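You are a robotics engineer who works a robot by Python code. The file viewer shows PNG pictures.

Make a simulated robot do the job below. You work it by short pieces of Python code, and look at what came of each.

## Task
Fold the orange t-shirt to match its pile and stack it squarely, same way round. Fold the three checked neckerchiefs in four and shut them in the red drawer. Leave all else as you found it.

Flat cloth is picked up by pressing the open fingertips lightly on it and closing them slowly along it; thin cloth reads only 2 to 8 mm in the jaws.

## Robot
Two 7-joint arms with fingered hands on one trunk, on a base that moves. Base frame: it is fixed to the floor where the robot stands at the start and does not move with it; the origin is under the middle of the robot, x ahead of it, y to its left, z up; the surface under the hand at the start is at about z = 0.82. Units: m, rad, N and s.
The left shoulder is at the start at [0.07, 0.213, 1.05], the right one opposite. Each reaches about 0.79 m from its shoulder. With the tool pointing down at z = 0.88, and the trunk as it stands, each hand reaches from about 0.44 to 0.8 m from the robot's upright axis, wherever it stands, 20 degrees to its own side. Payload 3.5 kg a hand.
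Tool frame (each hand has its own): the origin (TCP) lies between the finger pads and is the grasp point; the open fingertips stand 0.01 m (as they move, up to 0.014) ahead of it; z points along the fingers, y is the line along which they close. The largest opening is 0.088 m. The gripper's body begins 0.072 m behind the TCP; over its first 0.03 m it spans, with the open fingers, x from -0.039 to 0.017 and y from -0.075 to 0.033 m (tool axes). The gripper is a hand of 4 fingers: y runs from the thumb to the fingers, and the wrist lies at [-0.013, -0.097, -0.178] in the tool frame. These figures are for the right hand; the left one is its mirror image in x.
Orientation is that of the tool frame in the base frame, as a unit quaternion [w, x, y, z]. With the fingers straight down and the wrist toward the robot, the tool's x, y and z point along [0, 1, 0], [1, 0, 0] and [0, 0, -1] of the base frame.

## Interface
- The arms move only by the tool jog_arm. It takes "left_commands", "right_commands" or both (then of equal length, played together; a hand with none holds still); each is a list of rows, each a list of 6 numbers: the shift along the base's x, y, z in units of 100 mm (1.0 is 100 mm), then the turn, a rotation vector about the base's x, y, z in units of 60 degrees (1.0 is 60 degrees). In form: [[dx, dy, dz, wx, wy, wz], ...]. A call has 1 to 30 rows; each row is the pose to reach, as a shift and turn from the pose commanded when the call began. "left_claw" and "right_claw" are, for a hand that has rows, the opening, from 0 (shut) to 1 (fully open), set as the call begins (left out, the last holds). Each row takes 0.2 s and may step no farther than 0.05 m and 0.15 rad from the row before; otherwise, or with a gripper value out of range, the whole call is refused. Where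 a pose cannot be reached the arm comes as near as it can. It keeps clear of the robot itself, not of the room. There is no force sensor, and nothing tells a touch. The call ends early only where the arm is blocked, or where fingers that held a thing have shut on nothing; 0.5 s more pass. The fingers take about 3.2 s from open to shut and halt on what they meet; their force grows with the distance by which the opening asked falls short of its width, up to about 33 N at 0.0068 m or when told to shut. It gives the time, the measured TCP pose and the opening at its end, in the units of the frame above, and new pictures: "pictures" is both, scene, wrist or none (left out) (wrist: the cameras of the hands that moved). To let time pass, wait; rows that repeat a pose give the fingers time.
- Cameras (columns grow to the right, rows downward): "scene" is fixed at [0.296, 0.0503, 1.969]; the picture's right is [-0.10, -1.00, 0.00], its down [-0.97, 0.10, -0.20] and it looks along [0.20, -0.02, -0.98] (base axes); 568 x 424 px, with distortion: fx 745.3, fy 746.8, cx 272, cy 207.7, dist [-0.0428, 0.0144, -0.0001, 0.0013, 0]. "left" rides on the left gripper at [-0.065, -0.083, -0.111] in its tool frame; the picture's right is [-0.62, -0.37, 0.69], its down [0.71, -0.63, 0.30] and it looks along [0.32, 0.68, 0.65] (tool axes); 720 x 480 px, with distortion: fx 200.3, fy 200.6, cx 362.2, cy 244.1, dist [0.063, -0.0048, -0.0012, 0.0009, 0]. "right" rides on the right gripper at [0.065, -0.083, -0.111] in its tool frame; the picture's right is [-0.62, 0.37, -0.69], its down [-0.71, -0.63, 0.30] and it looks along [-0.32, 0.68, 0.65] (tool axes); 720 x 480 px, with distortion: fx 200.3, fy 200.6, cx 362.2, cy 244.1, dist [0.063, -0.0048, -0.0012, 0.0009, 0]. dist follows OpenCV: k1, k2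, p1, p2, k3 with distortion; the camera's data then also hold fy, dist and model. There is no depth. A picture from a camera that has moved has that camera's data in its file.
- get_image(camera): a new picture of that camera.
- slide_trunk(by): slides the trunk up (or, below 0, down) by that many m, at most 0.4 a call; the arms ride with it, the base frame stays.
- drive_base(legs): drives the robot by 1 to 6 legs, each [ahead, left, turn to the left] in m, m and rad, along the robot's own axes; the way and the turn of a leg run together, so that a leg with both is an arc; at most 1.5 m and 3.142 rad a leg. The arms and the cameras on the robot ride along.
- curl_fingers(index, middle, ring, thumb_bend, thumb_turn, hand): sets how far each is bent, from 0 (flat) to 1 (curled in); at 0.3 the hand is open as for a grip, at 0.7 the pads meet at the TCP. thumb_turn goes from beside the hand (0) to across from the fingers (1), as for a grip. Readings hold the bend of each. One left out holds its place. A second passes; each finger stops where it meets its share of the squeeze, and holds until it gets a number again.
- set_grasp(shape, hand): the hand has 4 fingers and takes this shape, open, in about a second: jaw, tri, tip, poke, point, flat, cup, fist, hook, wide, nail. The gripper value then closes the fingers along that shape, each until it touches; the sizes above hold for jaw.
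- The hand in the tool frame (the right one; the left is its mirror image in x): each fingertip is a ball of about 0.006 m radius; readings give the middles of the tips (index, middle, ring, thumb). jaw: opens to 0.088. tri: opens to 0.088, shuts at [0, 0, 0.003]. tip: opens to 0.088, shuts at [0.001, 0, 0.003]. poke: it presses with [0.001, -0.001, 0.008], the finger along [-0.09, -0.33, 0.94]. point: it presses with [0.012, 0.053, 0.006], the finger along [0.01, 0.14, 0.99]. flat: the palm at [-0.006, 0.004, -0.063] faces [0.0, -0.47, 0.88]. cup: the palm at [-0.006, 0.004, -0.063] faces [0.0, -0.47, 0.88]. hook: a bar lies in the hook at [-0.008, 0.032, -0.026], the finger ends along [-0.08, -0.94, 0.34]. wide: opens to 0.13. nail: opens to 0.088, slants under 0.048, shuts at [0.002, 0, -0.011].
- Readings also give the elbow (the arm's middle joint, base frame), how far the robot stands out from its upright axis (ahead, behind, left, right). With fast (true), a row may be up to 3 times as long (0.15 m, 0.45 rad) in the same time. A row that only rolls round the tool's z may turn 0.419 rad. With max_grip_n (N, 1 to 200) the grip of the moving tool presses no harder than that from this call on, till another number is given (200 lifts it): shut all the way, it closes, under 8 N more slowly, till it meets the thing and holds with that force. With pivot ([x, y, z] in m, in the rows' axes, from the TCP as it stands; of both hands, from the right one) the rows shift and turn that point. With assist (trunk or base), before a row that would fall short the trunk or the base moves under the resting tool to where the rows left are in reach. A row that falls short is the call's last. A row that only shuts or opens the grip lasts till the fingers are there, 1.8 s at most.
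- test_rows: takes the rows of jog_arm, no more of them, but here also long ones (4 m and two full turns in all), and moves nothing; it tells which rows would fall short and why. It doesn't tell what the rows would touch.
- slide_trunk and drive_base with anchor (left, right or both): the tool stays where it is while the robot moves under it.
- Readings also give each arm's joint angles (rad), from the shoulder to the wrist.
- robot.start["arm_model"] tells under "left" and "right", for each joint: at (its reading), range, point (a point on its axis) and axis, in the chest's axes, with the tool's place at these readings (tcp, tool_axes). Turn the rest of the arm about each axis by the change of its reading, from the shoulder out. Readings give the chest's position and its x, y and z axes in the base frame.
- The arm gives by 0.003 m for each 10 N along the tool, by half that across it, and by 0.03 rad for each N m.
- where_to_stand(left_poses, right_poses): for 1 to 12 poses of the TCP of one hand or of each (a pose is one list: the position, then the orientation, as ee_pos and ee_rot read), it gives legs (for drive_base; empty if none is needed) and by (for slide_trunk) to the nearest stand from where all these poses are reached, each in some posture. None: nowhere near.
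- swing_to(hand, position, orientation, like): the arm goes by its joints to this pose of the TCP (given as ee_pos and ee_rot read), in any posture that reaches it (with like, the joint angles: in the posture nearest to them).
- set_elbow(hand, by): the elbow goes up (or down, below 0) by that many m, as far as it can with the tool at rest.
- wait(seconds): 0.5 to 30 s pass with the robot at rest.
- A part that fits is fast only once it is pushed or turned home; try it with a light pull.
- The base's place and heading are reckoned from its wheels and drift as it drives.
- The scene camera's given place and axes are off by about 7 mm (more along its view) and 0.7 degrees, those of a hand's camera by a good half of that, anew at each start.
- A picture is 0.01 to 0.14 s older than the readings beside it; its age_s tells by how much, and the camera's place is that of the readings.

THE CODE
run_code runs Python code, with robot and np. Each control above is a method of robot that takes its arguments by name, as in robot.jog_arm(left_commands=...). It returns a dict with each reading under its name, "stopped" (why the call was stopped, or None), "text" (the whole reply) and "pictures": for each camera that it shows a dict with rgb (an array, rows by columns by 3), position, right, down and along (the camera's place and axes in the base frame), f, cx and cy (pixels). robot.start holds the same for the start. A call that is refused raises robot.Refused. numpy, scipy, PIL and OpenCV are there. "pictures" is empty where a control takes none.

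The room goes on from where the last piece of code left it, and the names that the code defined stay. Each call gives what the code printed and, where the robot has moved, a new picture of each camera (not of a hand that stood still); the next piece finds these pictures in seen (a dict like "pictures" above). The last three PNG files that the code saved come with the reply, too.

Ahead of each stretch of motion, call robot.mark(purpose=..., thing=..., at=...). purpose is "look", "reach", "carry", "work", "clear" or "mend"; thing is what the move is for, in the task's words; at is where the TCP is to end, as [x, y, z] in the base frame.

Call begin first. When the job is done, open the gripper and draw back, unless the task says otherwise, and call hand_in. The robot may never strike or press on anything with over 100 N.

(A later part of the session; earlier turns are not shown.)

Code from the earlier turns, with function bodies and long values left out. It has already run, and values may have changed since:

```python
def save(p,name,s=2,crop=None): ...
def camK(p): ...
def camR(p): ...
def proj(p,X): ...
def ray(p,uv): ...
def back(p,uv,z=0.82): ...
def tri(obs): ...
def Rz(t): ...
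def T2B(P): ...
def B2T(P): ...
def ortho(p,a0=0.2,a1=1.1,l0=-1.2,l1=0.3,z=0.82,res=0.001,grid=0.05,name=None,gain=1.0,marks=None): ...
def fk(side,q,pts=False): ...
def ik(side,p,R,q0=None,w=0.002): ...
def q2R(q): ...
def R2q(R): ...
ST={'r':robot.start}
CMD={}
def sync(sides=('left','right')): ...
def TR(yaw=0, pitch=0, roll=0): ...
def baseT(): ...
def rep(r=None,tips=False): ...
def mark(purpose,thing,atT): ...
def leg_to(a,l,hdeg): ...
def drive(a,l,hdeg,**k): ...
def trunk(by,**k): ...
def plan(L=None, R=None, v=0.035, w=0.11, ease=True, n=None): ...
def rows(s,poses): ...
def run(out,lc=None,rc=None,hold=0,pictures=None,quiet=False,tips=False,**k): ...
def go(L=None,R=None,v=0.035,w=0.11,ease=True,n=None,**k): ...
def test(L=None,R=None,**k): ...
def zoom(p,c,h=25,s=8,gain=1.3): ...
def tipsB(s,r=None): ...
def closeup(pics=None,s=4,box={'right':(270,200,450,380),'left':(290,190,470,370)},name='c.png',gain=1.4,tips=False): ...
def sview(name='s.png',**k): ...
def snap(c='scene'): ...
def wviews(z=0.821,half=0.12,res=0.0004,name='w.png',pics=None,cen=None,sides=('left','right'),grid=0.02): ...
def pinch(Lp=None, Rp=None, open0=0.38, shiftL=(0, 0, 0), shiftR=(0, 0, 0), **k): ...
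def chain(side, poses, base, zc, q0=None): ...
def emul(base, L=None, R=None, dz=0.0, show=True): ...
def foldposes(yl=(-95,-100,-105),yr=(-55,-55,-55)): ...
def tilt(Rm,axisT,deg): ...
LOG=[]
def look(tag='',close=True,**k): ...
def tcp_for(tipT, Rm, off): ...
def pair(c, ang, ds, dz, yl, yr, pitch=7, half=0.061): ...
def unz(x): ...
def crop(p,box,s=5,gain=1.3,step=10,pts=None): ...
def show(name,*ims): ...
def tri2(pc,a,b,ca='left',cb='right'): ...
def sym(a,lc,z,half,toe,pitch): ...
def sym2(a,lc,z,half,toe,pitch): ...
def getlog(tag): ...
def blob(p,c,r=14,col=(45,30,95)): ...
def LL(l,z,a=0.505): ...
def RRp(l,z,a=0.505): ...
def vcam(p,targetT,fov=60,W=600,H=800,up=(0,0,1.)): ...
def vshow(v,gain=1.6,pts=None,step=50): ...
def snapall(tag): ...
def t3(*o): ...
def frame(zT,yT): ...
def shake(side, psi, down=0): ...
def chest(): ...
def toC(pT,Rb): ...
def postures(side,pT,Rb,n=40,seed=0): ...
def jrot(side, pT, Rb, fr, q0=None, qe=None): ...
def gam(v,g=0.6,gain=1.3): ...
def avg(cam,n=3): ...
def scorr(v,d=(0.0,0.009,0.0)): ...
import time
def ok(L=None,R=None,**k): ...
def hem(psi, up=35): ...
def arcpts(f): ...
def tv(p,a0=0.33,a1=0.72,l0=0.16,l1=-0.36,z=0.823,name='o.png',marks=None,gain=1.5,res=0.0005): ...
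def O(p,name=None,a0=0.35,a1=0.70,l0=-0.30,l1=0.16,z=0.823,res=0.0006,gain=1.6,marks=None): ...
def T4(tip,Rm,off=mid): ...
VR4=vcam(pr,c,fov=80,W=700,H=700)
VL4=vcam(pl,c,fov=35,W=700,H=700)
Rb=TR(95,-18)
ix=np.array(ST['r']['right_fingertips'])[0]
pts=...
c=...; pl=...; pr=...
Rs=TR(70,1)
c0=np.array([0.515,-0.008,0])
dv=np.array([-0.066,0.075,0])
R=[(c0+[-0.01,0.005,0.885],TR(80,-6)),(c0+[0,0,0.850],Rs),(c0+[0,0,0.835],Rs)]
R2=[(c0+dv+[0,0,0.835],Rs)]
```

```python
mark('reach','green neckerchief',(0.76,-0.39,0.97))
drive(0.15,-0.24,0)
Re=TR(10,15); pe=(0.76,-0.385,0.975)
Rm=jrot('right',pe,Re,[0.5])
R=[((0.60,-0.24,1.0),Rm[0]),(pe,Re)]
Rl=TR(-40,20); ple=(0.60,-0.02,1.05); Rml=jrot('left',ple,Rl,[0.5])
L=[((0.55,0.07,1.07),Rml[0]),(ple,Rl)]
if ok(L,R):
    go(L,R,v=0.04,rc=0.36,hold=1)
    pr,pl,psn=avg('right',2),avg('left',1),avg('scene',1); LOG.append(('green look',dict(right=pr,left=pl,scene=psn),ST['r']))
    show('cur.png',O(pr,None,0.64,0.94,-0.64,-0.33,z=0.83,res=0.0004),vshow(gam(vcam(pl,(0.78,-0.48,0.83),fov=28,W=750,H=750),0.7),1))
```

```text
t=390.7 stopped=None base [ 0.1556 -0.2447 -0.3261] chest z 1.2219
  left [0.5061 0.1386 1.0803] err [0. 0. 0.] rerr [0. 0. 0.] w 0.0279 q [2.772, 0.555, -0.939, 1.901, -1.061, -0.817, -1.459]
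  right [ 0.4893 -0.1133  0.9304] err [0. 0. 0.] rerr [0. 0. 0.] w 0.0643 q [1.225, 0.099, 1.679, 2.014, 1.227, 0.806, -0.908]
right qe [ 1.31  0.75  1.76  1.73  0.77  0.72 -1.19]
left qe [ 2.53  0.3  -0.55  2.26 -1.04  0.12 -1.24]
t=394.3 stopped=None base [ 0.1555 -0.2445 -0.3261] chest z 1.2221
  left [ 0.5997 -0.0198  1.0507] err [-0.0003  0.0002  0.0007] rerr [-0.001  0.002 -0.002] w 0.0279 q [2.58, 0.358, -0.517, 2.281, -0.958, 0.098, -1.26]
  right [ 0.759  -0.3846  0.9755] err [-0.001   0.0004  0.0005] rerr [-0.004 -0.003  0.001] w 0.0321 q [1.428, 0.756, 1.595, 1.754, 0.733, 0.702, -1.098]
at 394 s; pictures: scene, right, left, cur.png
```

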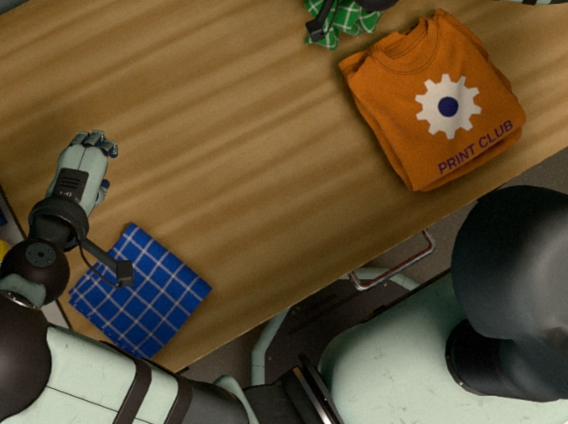

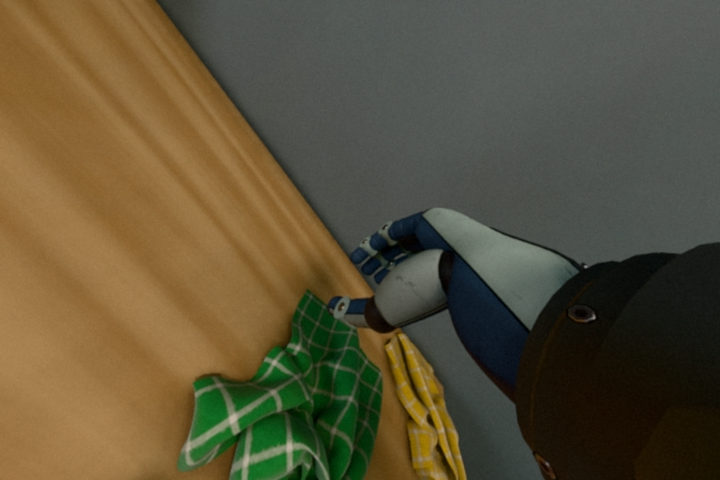

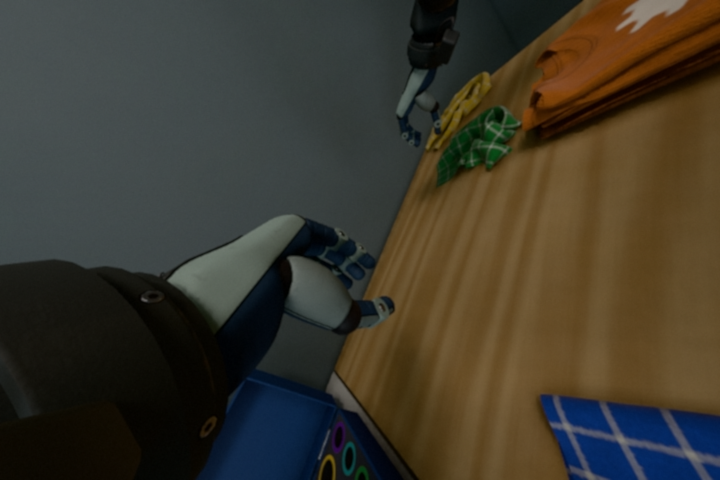

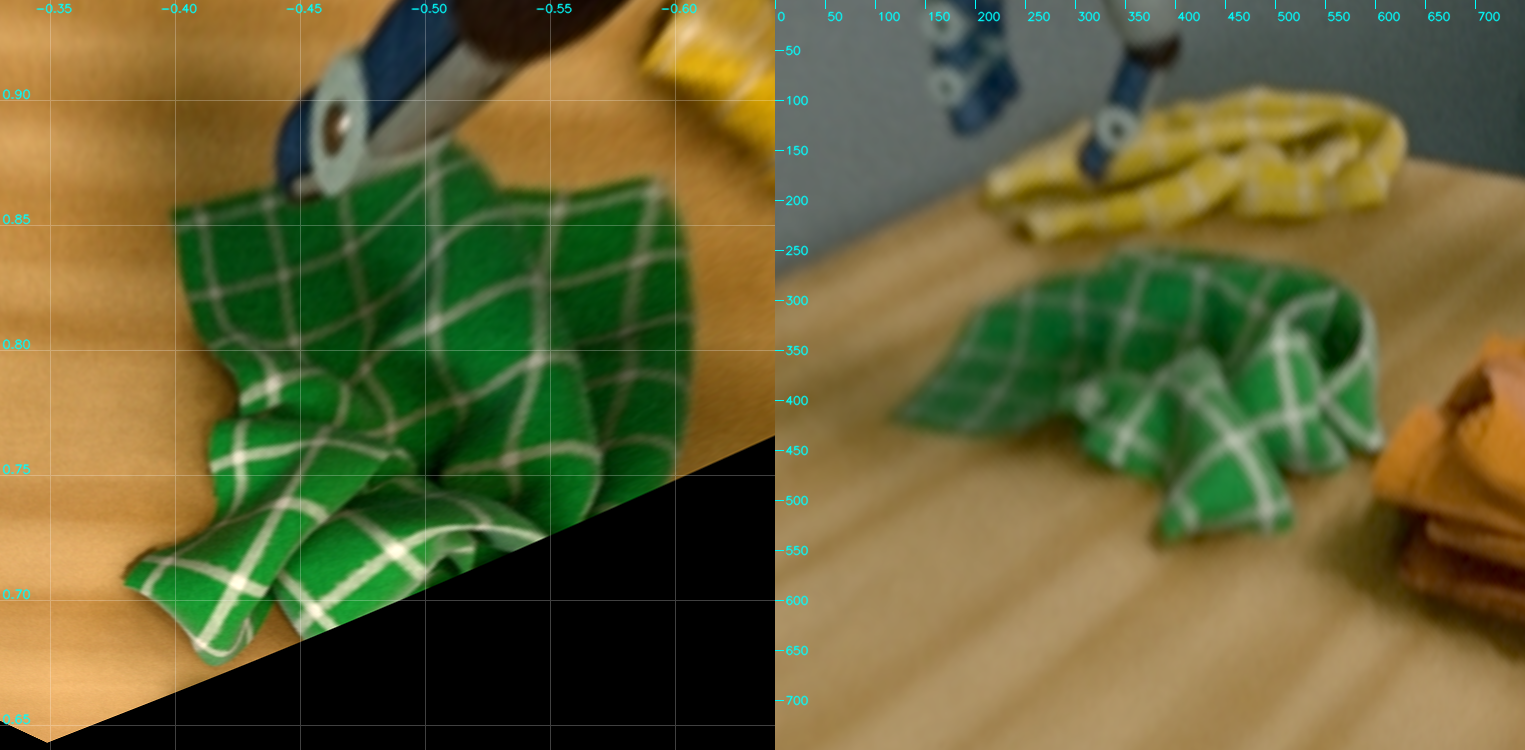

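```python
pr=avg('right',4); pl=avg('left',4)
VR4=vcam(pr,(0.75,-0.42,0.83),fov=36,W=750,H=750,up=(1,0,0)); VL4=vcam(pl,(0.75,-0.42,0.83),fov=16,W=750,H=750)
show('cur.png',vshow(gam(VR4,0.65),1),vshow(gam(VL4,0.6),1))
t,pc_,r_=[x for x in LOG if x[0]=='blue half laid'][-1]
show('cur2.png',O(pc_['scene'],None,0.66,0.80,-0.55,-0.36,z=0.83,res=0.00025))
```

```text
at 394 s; pictures: cur.png, cur2.png
```

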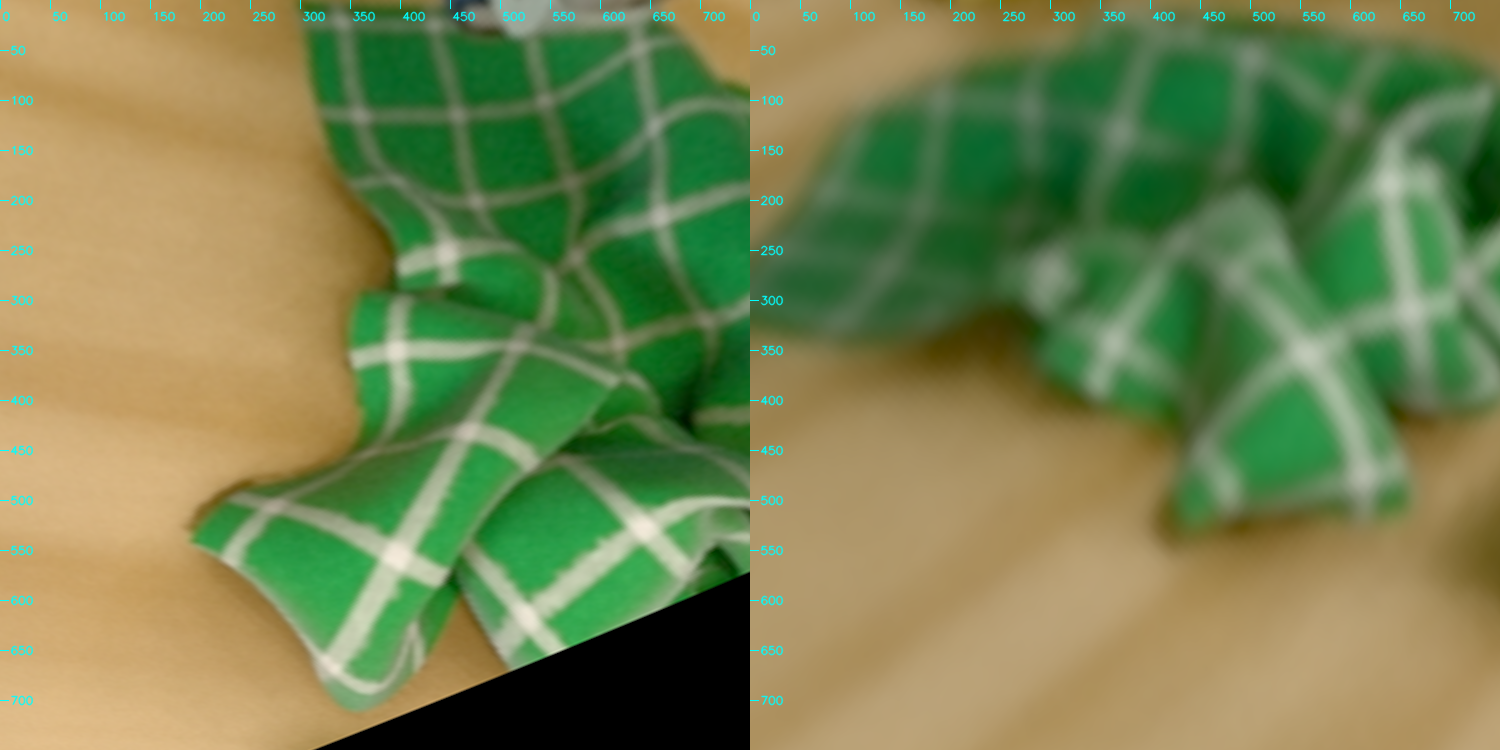

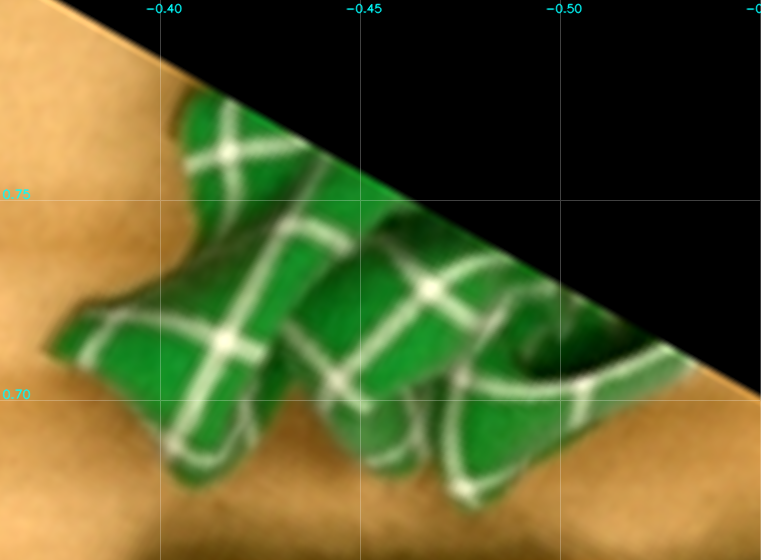

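```python
V=vcam(pr,(0.84,-0.42,0.82),fov=25,W=600,H=600,up=(1,0,0)); show('cur.png',O(pr,None,0.78,0.92,-0.52,-0.36,z=0.821,res=0.00025))
for yaw,rol in [(65,-8),(65,-12),(60,-12),(55,-10)]:
    print(yaw,rol,chain('right',[((0.842,-0.435,0.832),TR(yaw,1,rol))],baseT(),1.222)[::2])
```

```text
65 -8 (np.float64(0.013456278067939755), array([[ 1.2748,  0.162 ,  0.7582,  0.2024,  0.0057, -0.827 , -1.6502]]))
65 -12 (np.float64(0.005618742381688683), array([[ 1.2728,  0.1606,  0.7669,  0.2115,  0.0117, -0.7852, -1.6976]]))
60 -12 (np.float64(0.0009600393982960284), array([[ 1.2997,  0.1767,  0.795 ,  0.2847,  0.0718, -0.7011, -1.6795]]))
55 -10 (np.float64(0.0006154962865231326), array([[ 1.3187,  0.1883,  0.8233,  0.3328,  0.1259, -0.6464, -1.6355]]))
at 394 s; pictures: cur.png
```

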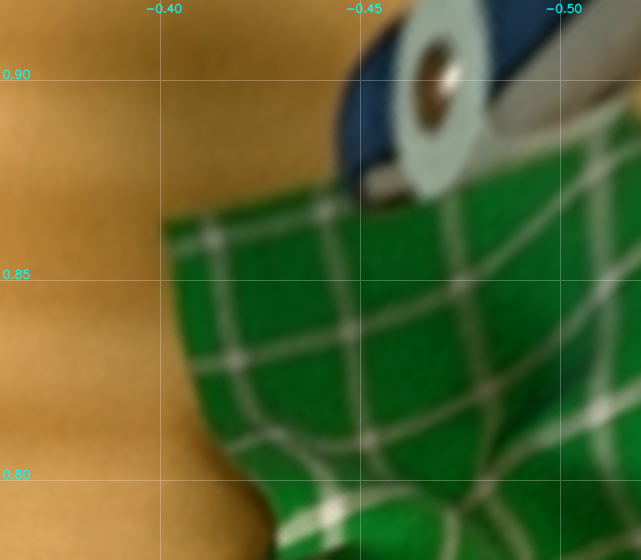

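```python
mark('reach','green neckerchief corner',(0.841,-0.434,0.86))
trunk(-0.07)
zc=ST['r']['chest position'][2]
R=[((0.815,-0.42,0.895),TR(45,6,-3)),((0.840,-0.434,0.858),TR(60,1.5,-4))]
print(chain('right',R+[((0.841,-0.434,0.831),TR(60,1,-4))],baseT(),zc)[::2])
if ok(None,R):
    go(None,R,v=0.025,rc=0.33,hold=1,tips=True)
    pr=avg('right',2); tp=B2T(tipsB('right')); tp[:,2]=0.821
    show('cur.png',O(pr,None,0.78,0.92,-0.52,-0.36,z=0.821,res=0.00025,marks=tp))
```

```text
t=395.8 stopped=None base [ 0.1555 -0.2445 -0.3261] chest z 1.152
  left [ 0.5997 -0.02    0.9811] err [0. 0. 0.] rerr [0. 0. 0.] w 0.0279 q [2.578, 0.354, -0.517, 2.279, -0.962, 0.098, -1.257]
  right [ 0.7593 -0.385   0.906 ] err [0. 0. 0.] rerr [0. 0. 0.] w 0.0321 q [1.417, 0.757, 1.614, 1.751, 0.738, 0.703, -1.107]
(np.float64(0.00027742669404235267), array([[ 1.5451,  0.5839,  1.4449,  1.0653,  0.6968, -0.2024, -1.7926],
       [ 1.5252,  0.2425,  0.9221,  0.4183,  0.3899, -0.8464, -1.7866],
       [ 1.4174,  0.1692,  0.778 ,  0.2359,  0.164 , -0.9412, -1.597 ]]))
t=399.0 stopped=None base [ 0.1555 -0.2445 -0.3261] chest z 1.1518
  left [ 0.5997 -0.0194  0.98  ] err [ 0.      0.0005 -0.0011] rerr [0. 0. 0.] w 0.0279 q [2.576, 0.358, -0.518, 2.281, -0.963, 0.099, -1.262]
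     bend [0.58, 0.58, 0.58, 0.56, 1.0] tipsT [[0.6112, -0.0359, 0.9831], [0.6199, -0.0247, 0.9841], [0.6276, -0.0142, 0.9868], [0.5848, -0.0066, 0.9719]]
  right [ 0.8403 -0.4335  0.8568] err [ 0.0003  0.0005 -0.0012] rerr [ 0.     0.006 -0.001] w 0.03 q [1.499, 0.206, 1.026, 0.297, 0.557, -0.869, -1.958]
     bend [0.58, 0.57, 0.57, 0.56, 1.0] tipsT [[0.8458, -0.4136, 0.8541], [0.8582, -0.4208, 0.8545], [0.8706, -0.4266, 0.8591], [0.8306, -0.4521, 0.8544]]
at 399 s; pictures: scene, right, left, cur.png
```

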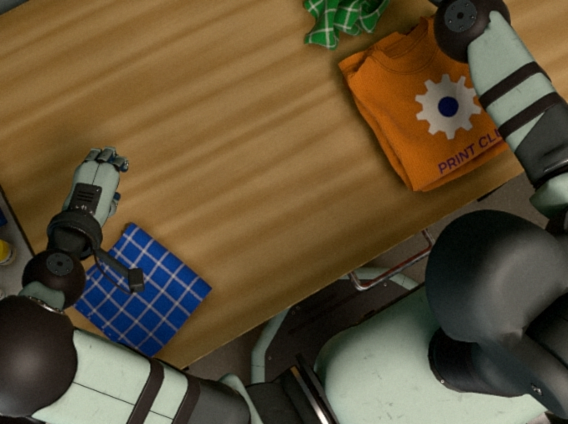

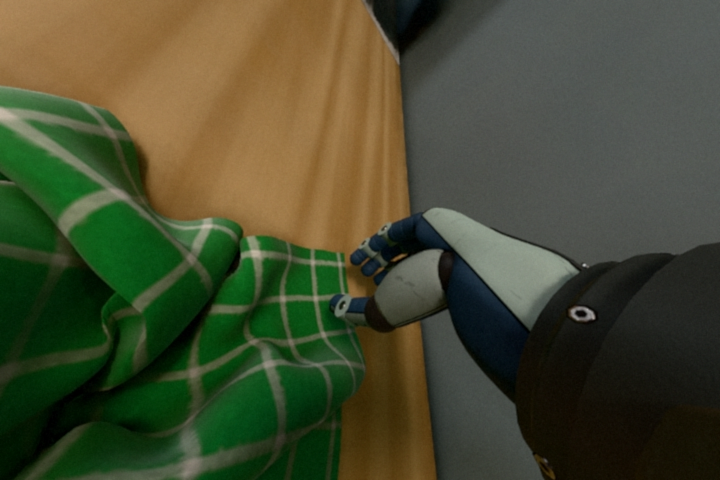

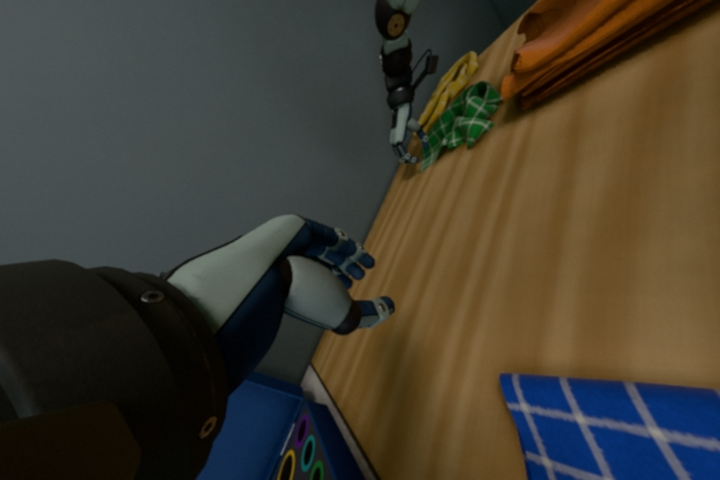

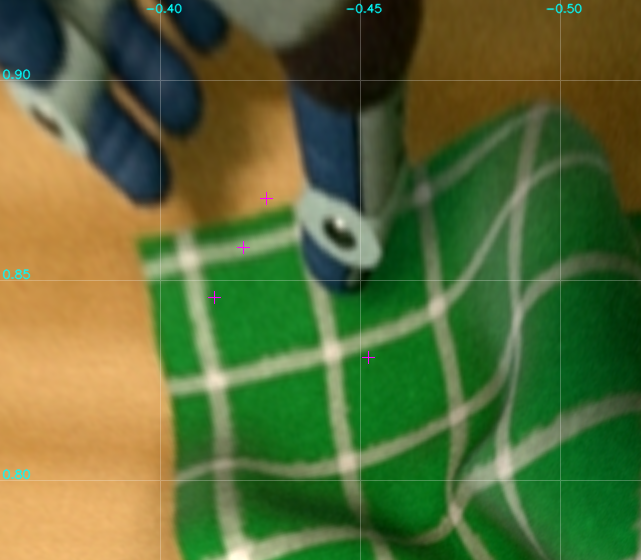

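```python
mark('reach','green neckerchief corner',(0.836,-0.428,0.83))
R=[((0.836,-0.4285,0.842),TR(59,1,-6)),((0.836,-0.4285,0.8295),TR(58,0.5,-7))]
if ok(None,R):
    go(None,R,v=0.012,hold=1,tips=True)
    pinch(None,True,0.33,shiftR=(0,0,-0.0015),max_grip_n=12,tips=True)
    mark('carry','green neckerchief',(0.82,-0.40,0.89))
    go(None,[((0.822,-0.405,0.885),TR(50,5,-5))],v=0.018,hold=1)
    pr,pl=avg('right',1),avg('left',1)
    show('cur.png',vshow(gam(vcam(pr,(0.81,-0.42,0.86),fov=75,W=700,H=700),0.7),1),vshow(gam(vcam(pl,(0.79,-0.43,0.85),fov=26,W=700,H=700),0.65),1))
```

```text
t=400.3 stopped=None base [ 0.1555 -0.2445 -0.3261] chest z 1.1521
  left [ 0.5989 -0.019   0.9803] err [-0.0008  0.001  -0.0008] rerr [ 0.    -0.002  0.   ] w 0.0279 q [2.573, 0.358, -0.515, 2.278, -0.962, 0.099, -1.26]
     bend [0.58, 0.58, 0.58, 0.56, 1.0] tipsT [[0.6104, -0.0355, 0.9834], [0.6191, -0.0242, 0.9845], [0.6268, -0.0137, 0.9871], [0.584, -0.0061, 0.9722]]
  right [ 0.8361 -0.4278  0.8354] err [0.0001 0.0007 0.0059] rerr [ 0.003 -0.003 -0.001] w 0.03 q [1.48, 0.3, 1.22, 0.511, 0.635, -0.583, -2.068]
     bend [0.6, 0.57, 0.57, 0.56, 1.0] tipsT [[0.8413, -0.4099, 0.8321], [0.8545, -0.4158, 0.8334], [0.8665, -0.4217, 0.8388], [0.8259, -0.446, 0.8332]]
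t=403.6 stopped=None base [ 0.1555 -0.2445 -0.3261] chest z 1.1523
  left [ 0.5986 -0.0184  0.9803] err [-0.0011  0.0016 -0.0008] rerr [ 0.    -0.002  0.   ] w 0.0279 q [2.573, 0.358, -0.515, 2.276, -0.962, 0.099, -1.258]
     bend [0.58, 0.58, 0.58, 0.56, 1.0] tipsT [[0.6101, -0.0349, 0.9834], [0.6188, -0.0236, 0.9845], [0.6265, -0.0131, 0.9871], [0.5837, -0.0056, 0.9722]]
  right [ 0.8358 -0.4258  0.8353] err [-0.0002  0.0027  0.0073] rerr [ 0.005 -0.002  0.001] w 0.0 q [1.478, 0.293, 1.215, 0.503, 0.632, -0.59, -2.065]
     bend [0.71, 0.71, 0.72, 0.7, 1.0] tipsT [[0.8337, -0.422, 0.8318], [0.8443, -0.432, 0.8318], [0.8547, -0.439, 0.8365], [0.8378, -0.4278, 0.8339]]
t=406.1 stopped=None base [ 0.1555 -0.2445 -0.3261] chest z 1.1519
  left [ 0.6    -0.0192  0.98  ] err [ 0.0003  0.0007 -0.0011] rerr [0. 0. 0.] w 0.0279 q [2.576, 0.358, -0.517, 2.281, -0.963, 0.099, -1.262]
  right [ 0.8227 -0.4039  0.8835] err [ 0.0007  0.0011 -0.0015] rerr [0.001 0.002 0.001] w 0.0 q [1.541, 0.524, 1.424, 0.986, 0.693, -0.251, -1.881]
at 406 s; pictures: scene, right, cur.png
```

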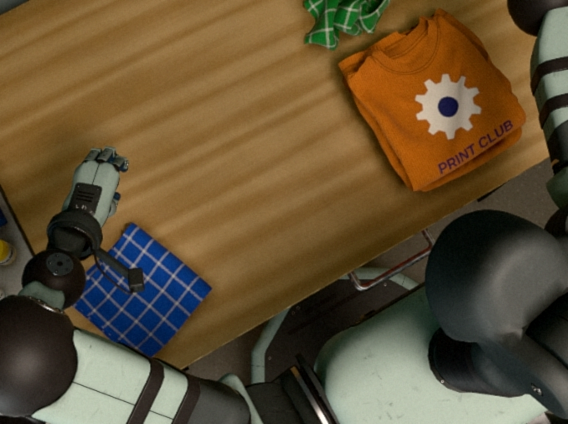

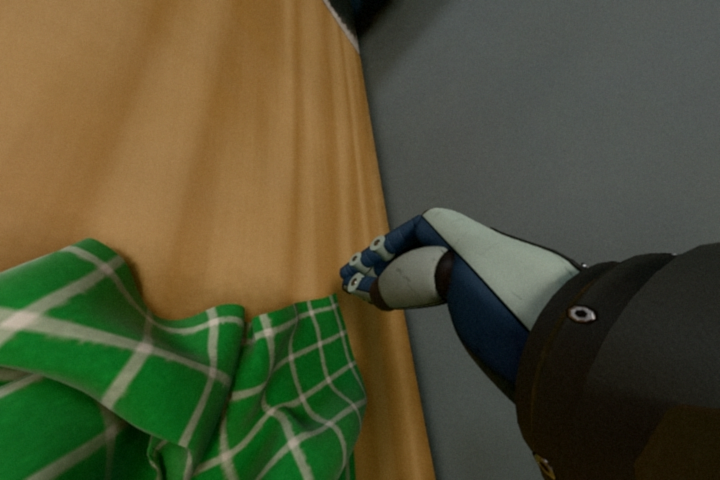

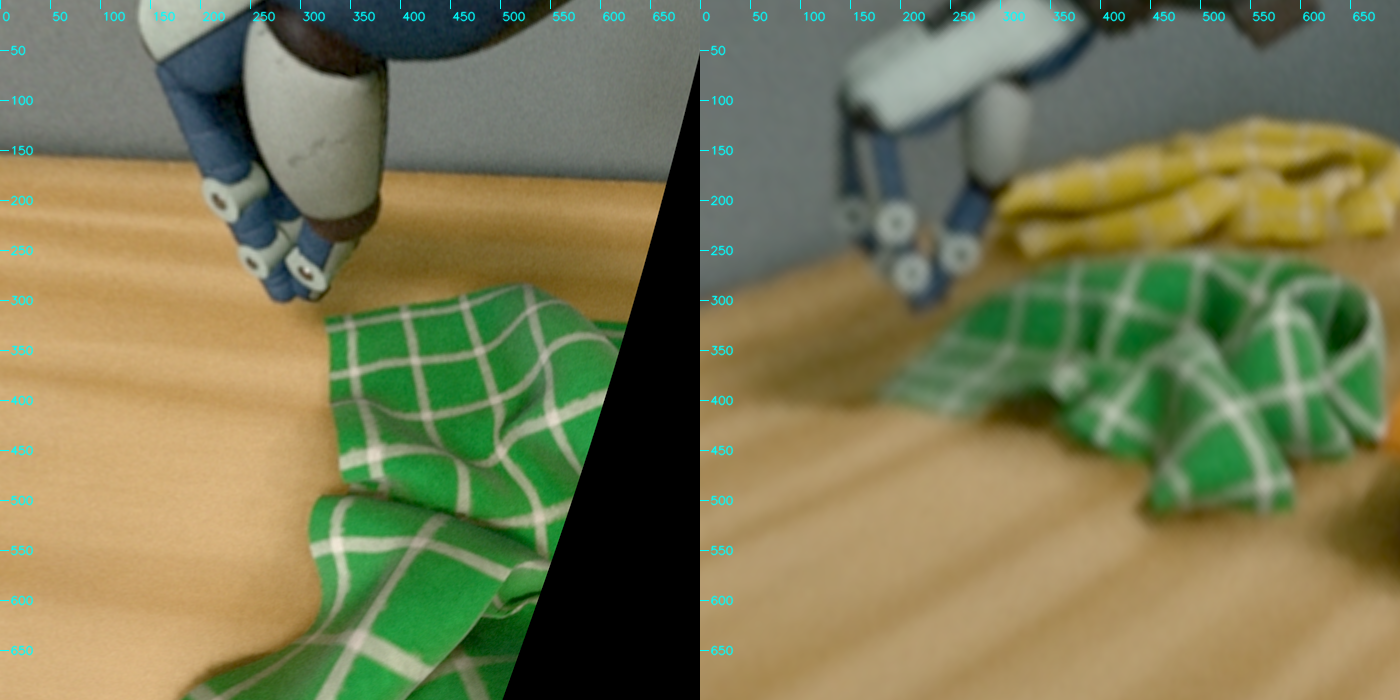

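```python
pr=avg('right',2); im=O(pr,None,0.78,0.92,-0.52,-0.36,z=0.821,res=0.00025)
Vx=vcam(pr,(0.81,-0.42,0.86),fov=75,W=700,H=700)
g1,gf,gl=B2T(back(Vx,[(327,318),(402,303),(330,377)],0.821)); print(g1,gf,gl)
e1=(gf-g1)/np.linalg.norm(gf-g1); e2=(gl-g1)/np.linalg.norm(gl-g1)
yaw=66; yv=np.array([np.cos(np.radians(yaw)),np.sin(np.radians(yaw)),0]); xv=np.array([-yv[1],yv[0],0])
G=g1+0.012*e1+0.015*e2-0.028*yv+0.002*xv; G[2]=0; print(G)
R=[(G+[0,0,0.848],TR(yaw,1,-8)),(G+[0,0,0.833],TR(yaw,0.5,-8))]
print(chain('right',R,baseT(),1.152)[::2]); show('cur.png',im)
```

```text
[ 0.8633 -0.405   0.821 ] [ 0.8766 -0.4421  0.821 ] [ 0.827 -0.41   0.821]
[ 0.8393 -0.4431  0.    ]
(np.float64(0.00021084606870661222), array([[ 1.5028,  0.2497,  0.9164,  0.4028,  0.368 , -0.8642, -1.9139],
       [ 1.4472,  0.2055,  0.8602,  0.3023,  0.2881, -0.9122, -1.8525]]))
at 406 s; pictures: cur.png
```

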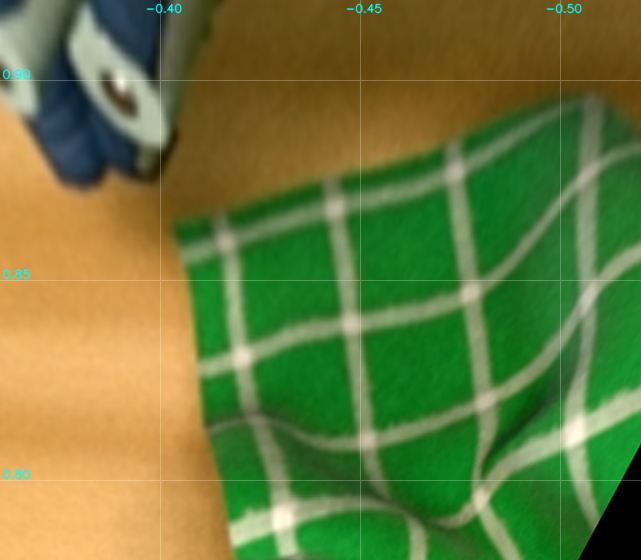

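```python
mark('mend','green neckerchief corner (missed)',G+[0,0,0.833])
go(None,[(G+[-0.006,0.012,0.872],TR(60,2,-7))]+R,v=0.014,rc=0.5,hold=1,tips=True)
def slowclose(side,n=12,dz=-0.001,f=6,shift=(0,0,0)):
    p,Rm=CMD[side]; sh=T2B(np.array(shift,float)+[0,0,dz])
    return run({side:[(p+sh*min(1,(i+1)/(n-2)),Rm) for i in range(n)]},lc=0,rc=0,max_grip_n=f,tips=True)
slowclose('right')
pr=avg('right',1); show('cur.png',vshow(gam(vcam(pr,G+[0,0,0.83],fov=50,W=700,H=700),0.7),1))
```

```text
t=408.1 stopped=None base [ 0.1555 -0.2445 -0.3261] chest z 1.1522
  left [ 0.5994 -0.0194  0.9805] err [-0.0003  0.0006 -0.0006] rerr [ 0.    -0.002  0.   ] w 0.0279 q [2.574, 0.358, -0.517, 2.279, -0.962, 0.099, -1.26]
     bend [0.58, 0.58, 0.58, 0.56, 1.0] tipsT [[0.6109, -0.0359, 0.9836], [0.6196, -0.0246, 0.9847], [0.6273, -0.0141, 0.9873], [0.5845, -0.0066, 0.9724]]
  right [ 0.8414 -0.4424  0.8352] err [0.0021 0.0007 0.0022] rerr [0.009 0.002 0.   ] w 0.0439 q [1.433, 0.187, 0.887, 0.227, 0.328, -0.956, -1.895]
     bend [0.5, 0.5, 0.49, 0.51, 1.0] tipsT [[0.8482, -0.4151, 0.8323], [0.8611, -0.4203, 0.8346], [0.8741, -0.4253, 0.838], [0.8303, -0.4692, 0.8322]]
t=413.0 stopped=None base [ 0.1555 -0.2445 -0.3261] chest z 1.151
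  left [ 0.5992 -0.0189  0.9805] err [-0.0005  0.0011 -0.0006] rerr [ 0.    -0.002  0.   ] w 0.0279 q [2.578, 0.354, -0.517, 2.278, -0.962, 0.098, -1.257]
     bend [0.58, 0.58, 0.58, 0.56, 1.0] tipsT [[0.6107, -0.0354, 0.9836], [0.6194, -0.0241, 0.9847], [0.6271, -0.0136, 0.9873], [0.5843, -0.006, 0.9724]]
  right [ 0.8419 -0.441   0.8368] err [0.0026 0.002  0.0048] rerr [0.008 0.    0.002] w 0.0 q [1.456, 0.211, 0.864, 0.291, 0.288, -0.93, -1.854]
     bend [0.65, 0.7, 0.72, 0.22, 1.0] tipsT [[0.8412, -0.4327, 0.8315], [0.8524, -0.4434, 0.834], [0.8629, -0.4509, 0.8408], [0.8402, -0.446, 0.8324]]
at 413 s; pictures: scene, right, cur.png
```

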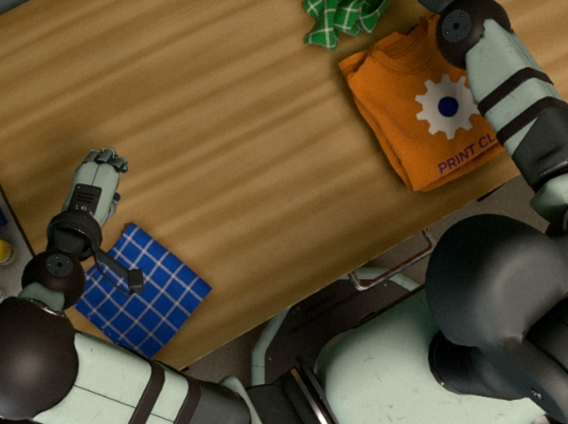

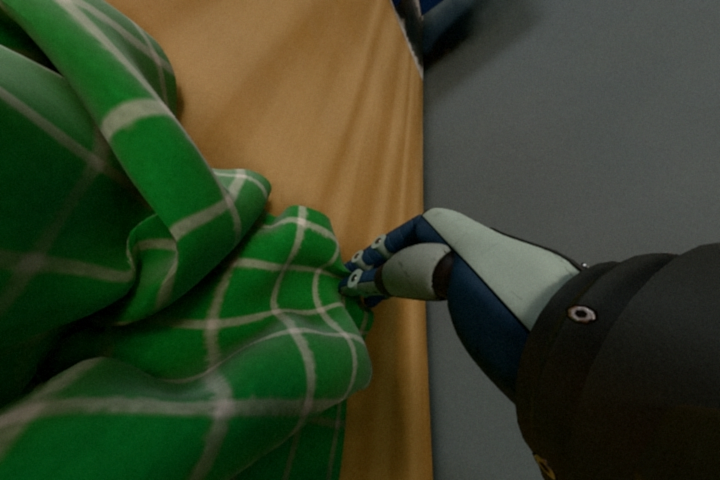

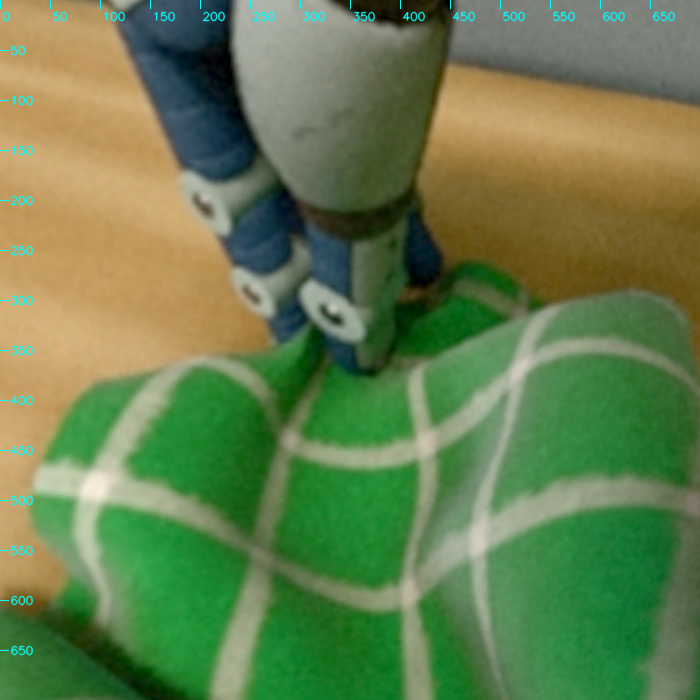

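```python
R=[((0.825,-0.41,0.90),TR(58,6,-5)),((0.77,-0.33,1.04),TR(40,14,0)),((0.72,-0.245,1.15),TR(20,20,0))]
Rl=shake('left',-55,20); ple=(0.60,-0.11,0.935); Rml=jrot('left',ple,Rl,[0.25,0.6])
L=[((0.60,-0.035,0.975),Rml[0]),((0.60,-0.07,0.955),Rml[1]),(ple,Rl)]
print(chain('right',R,baseT(),1.152)[2].round(2))
if ok(L,R):
    mark('carry','green neckerchief',R[-1][0])
    go(L,R,v=0.03,rc=0,lc=0.33,max_grip_n=10,hold=2); time.sleep(1.5)
    pr,pl,psn=avg('right',1),avg('left',1),avg('scene',1); c=(0.72,-0.27,0.97)
    VL3=vcam(pl,c,fov=65,W=700,H=700); VR3=vcam(pr,c,fov=65,W=700,H=700)
    show('cur.png',vshow(gam(VL3,0.65),1),vshow(gam(VR3,0.65),1))
```

```text
left qe [ 1.4   0.93  0.61  2.4  -1.35  0.78 -1.1 ]
[[ 1.69  0.45  1.01  0.92  0.39 -0.56 -1.71]
 [ 1.99  0.62  1.2   1.55  0.59 -0.07 -1.19]
 [ 2.26  0.36  1.33  1.72  0.98  0.23 -0.5 ]]
t=418.1 stopped=None base [ 0.1555 -0.2445 -0.3261] chest z 1.1525
  left [ 0.6007 -0.1101  0.9344] err [ 0.0007 -0.0001 -0.0006] rerr [ 0.003  0.002 -0.001] w 0.0296 q [1.386, 0.922, 0.614, 2.41, -1.379, 0.778, -1.136]
  right [ 0.7201 -0.2459  1.1488] err [ 0.0001 -0.0009 -0.0012] rerr [ 0.003 -0.     0.001] w 0.0 q [2.136, 0.407, 1.515, 1.73, 1.112, 0.305, -0.569]
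at 420 s; pictures: scene, right, left, cur.png
```

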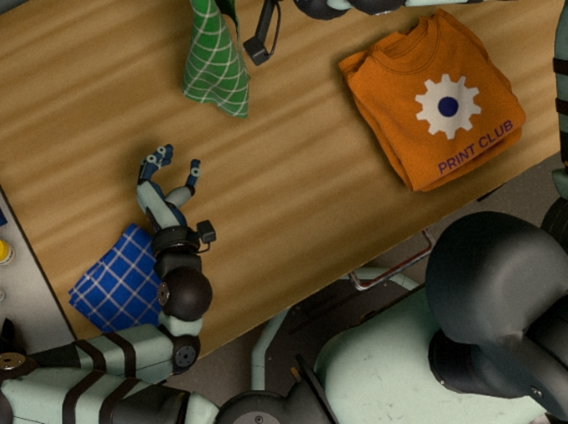

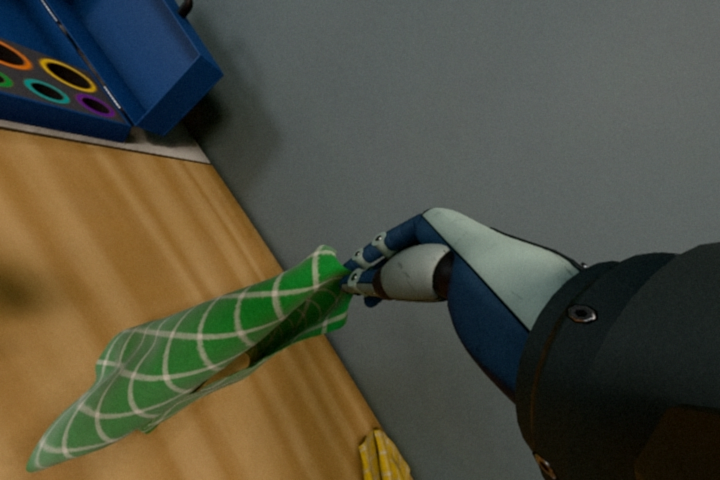

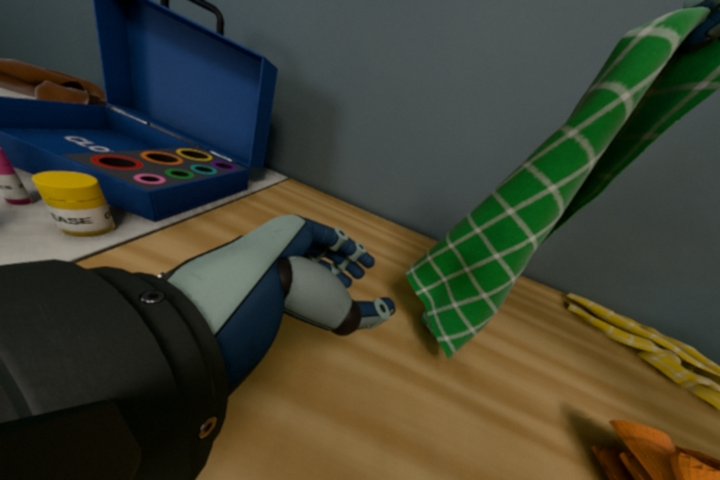

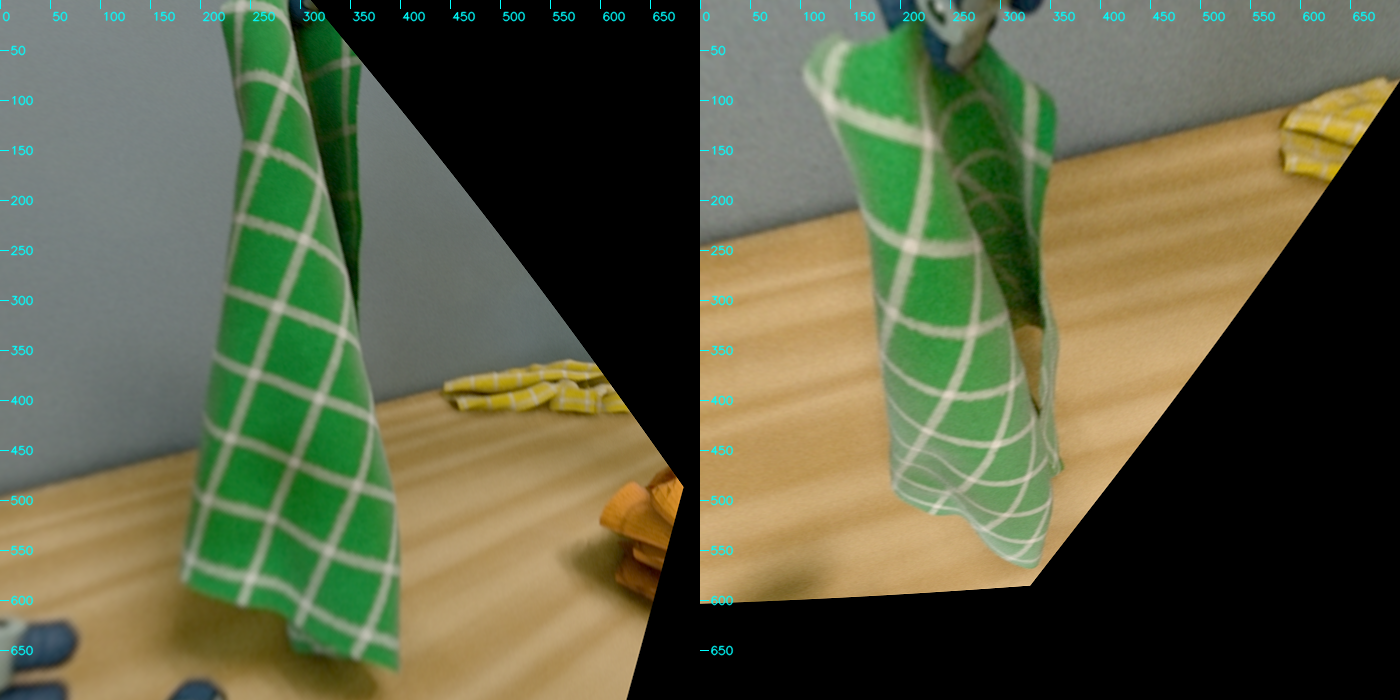

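```python
psn=avg('scene',3); pl=avg('left',3)
VS3=vcam(psn,(0.71,-0.24,0.93),fov=9,W=700,H=700,up=(1,0,0)); VL4=vcam(pl,(0.71,-0.23,0.93),fov=40,W=700,H=700)
show('cur.png',vshow(gam(VS3,0.7),1),vshow(gam(VL4,0.6),1))
t3((VL3,(185,582)),(VR3,(192,487))); t3((VL3,(398,672)),(VR3,(330,568)))
```

```text
[ 0.7034 -0.1622  0.8823] [0.0026 0.0026] dist to hands [0.126 0.28 ]
[ 0.6345 -0.2285  0.8488] [0.0017 0.0017] dist to hands [0.15  0.312]
at 420 s; pictures: cur.png
```

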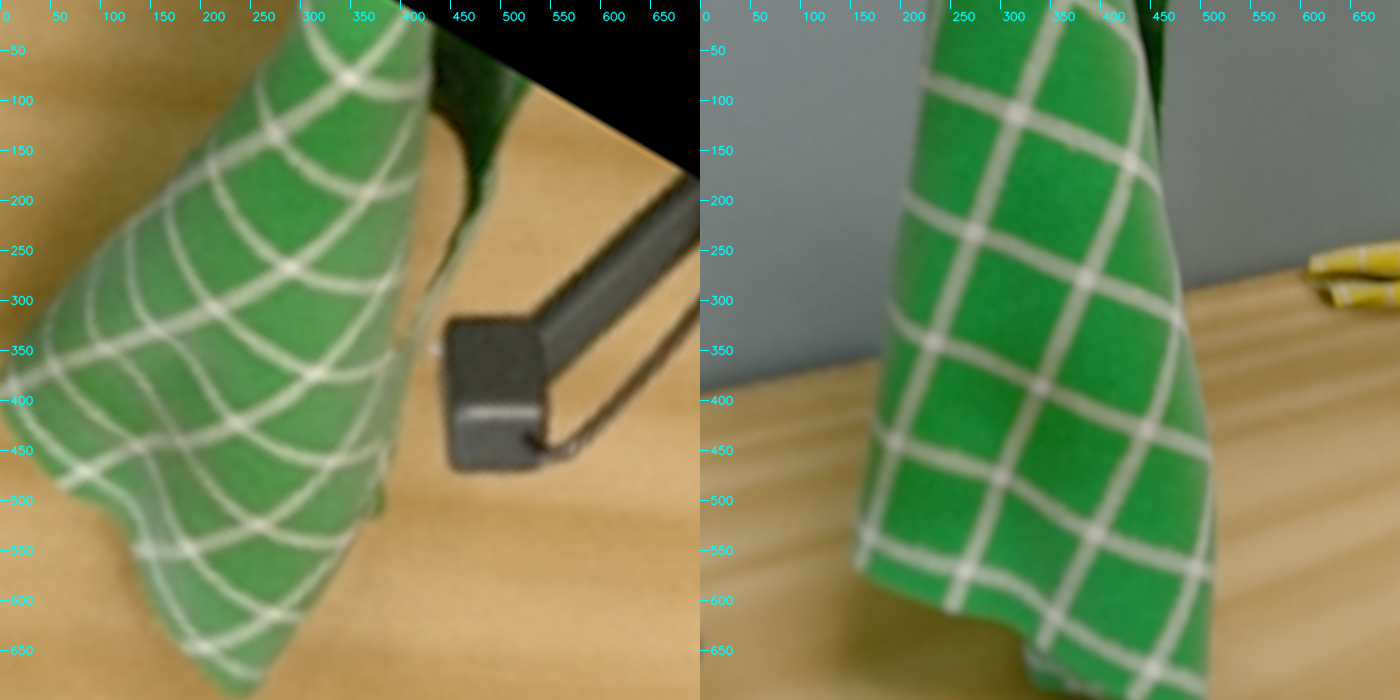

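```python
def hemL(psi,up=35):
    p=np.radians(psi);u=np.radians(up); h=np.array([np.cos(p),np.sin(p),0])
    return frame(h*np.cos(u)+[0,0,np.sin(u)],h*np.sin(u)-np.array([0,0,np.cos(u)]))
Rl=hemL(-85,30); ple=(0.63,-0.105,0.95); Rml=jrot('left',ple,Rl,[0.5])
L=[((0.61,-0.085,0.955),Rml[0]),(ple,Rl)]
R=[((0.70,-0.245,1.22),TR(55,20,0)),((0.67,-0.24,1.25),TR(95,20,0))]
print(chain('right',R,baseT(),1.152)[2].round(2))
if ok(L,R,w=0.08):
    mark('reach','green neckerchief corner',ple)
    go(L,R,w=0.08,lc=0.38,hold=2); time.sleep(2.5)
    pr,pl,psn=avg('right',1),avg('left',2),avg('scene',2); c=(0.64,-0.22,1.03)
    VL3=vcam(pl,c,fov=60,W=700,H=700); VS3=vcam(psn,(0.64,-0.22,1.0),fov=12,W=700,H=700,up=(1,0,0))
    show('cur.png',vshow(gam(VL3,0.6),1),vshow(gam(VS3,0.7),1,pts=B2T(tipsB('left'))))
```

```text
left qe [ 1.47  1.01  0.91  1.6  -0.47 -0.88  1.31]
[[ 2.14  0.52  1.59  1.49  0.87 -0.31 -1.21]
 [ 2.22  0.33  1.31  1.03  0.59 -1.2  -1.6 ]]
t=427.9 stopped=None base [ 0.1555 -0.2445 -0.3261] chest z 1.1513
  left [ 0.6296 -0.1048  0.9492] err [-0.0004  0.0002 -0.0008] rerr [ 0.002 -0.003 -0.   ] w 0.0332 q [1.566, 0.962, 0.721, 1.595, -0.641, -0.845, 1.391]
  right [ 0.6704 -0.24    1.2495] err [ 0.0004 -0.     -0.0005] rerr [-0.008  0.005 -0.002] w 0.0 q [2.22, 0.328, 1.372, 0.995, 0.77, -1.196, -1.73]
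at 428 s; pictures: scene, right, left, cur.png
```

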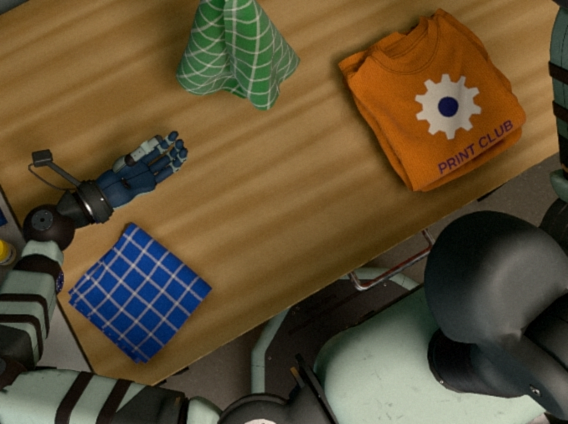

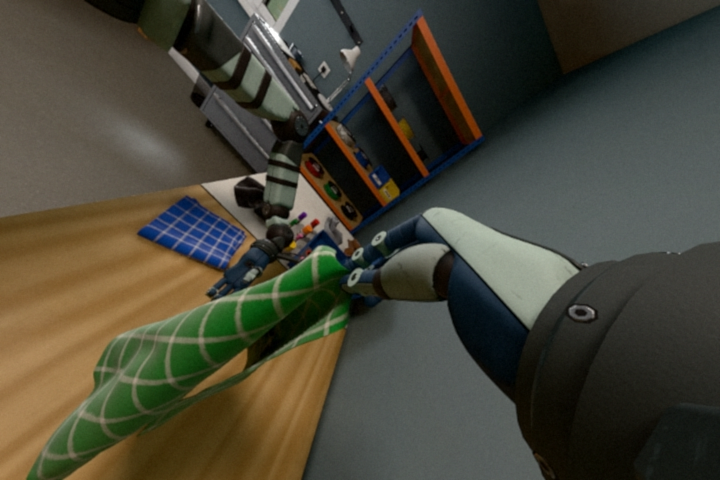

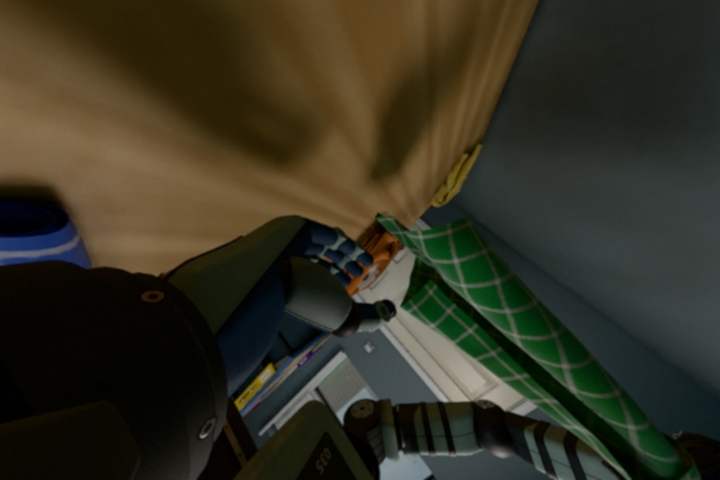

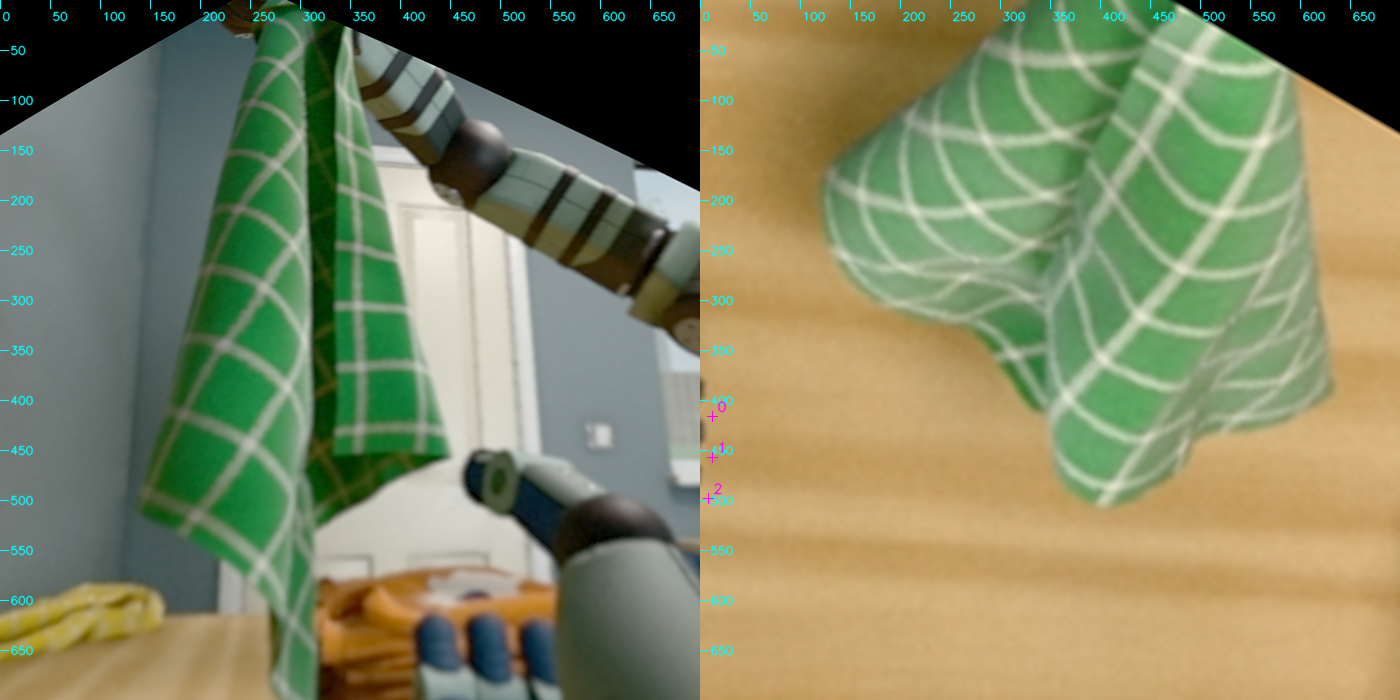

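```python
print(B2T(pl['position']))
VL4=vcam(pl,(0.61,-0.22,0.99),fov=30,W=700,H=700); VS4=vcam(psn,(0.62,-0.22,0.99),fov=5,W=700,H=700,up=(1,0,0))
show('cur.png',vshow(gam(VL4,0.6),1),vshow(gam(VS4,0.7),1))
t3((VL3,(422,432)),(VS3,(362,410))); t3((VL3,(450,458)),(VS3,(400,503))); t3((VL3,(335,455)),(VS3,(340,300))); t3((VL3,(335,455)),(VS3,(355,255)))
VS5=vcam(psn,(0.63,-0.13,0.95),fov=6,W=600,H=600,up=(1,0,0)); show('cur2.png',vshow(gam(VS5,0.7),1,pts=B2T(tipsB('left'))))
```

```text
[0.6834 0.0383 0.9656]
[ 0.6142 -0.2223  0.9967] [0.0071 0.0071] dist to hands [0.128 0.26 ]
[ 0.5926 -0.2371  0.9851] [0.0028 0.0028] dist to hands [0.142 0.276]
[ 0.6538 -0.2177  0.9863] [0.0074 0.0074] dist to hands [0.121 0.265]
[ 0.6602 -0.2208  0.9893] [0.0149 0.0149] dist to hands [0.127 0.261]
at 428 s; pictures: cur.png, cur2.png
```

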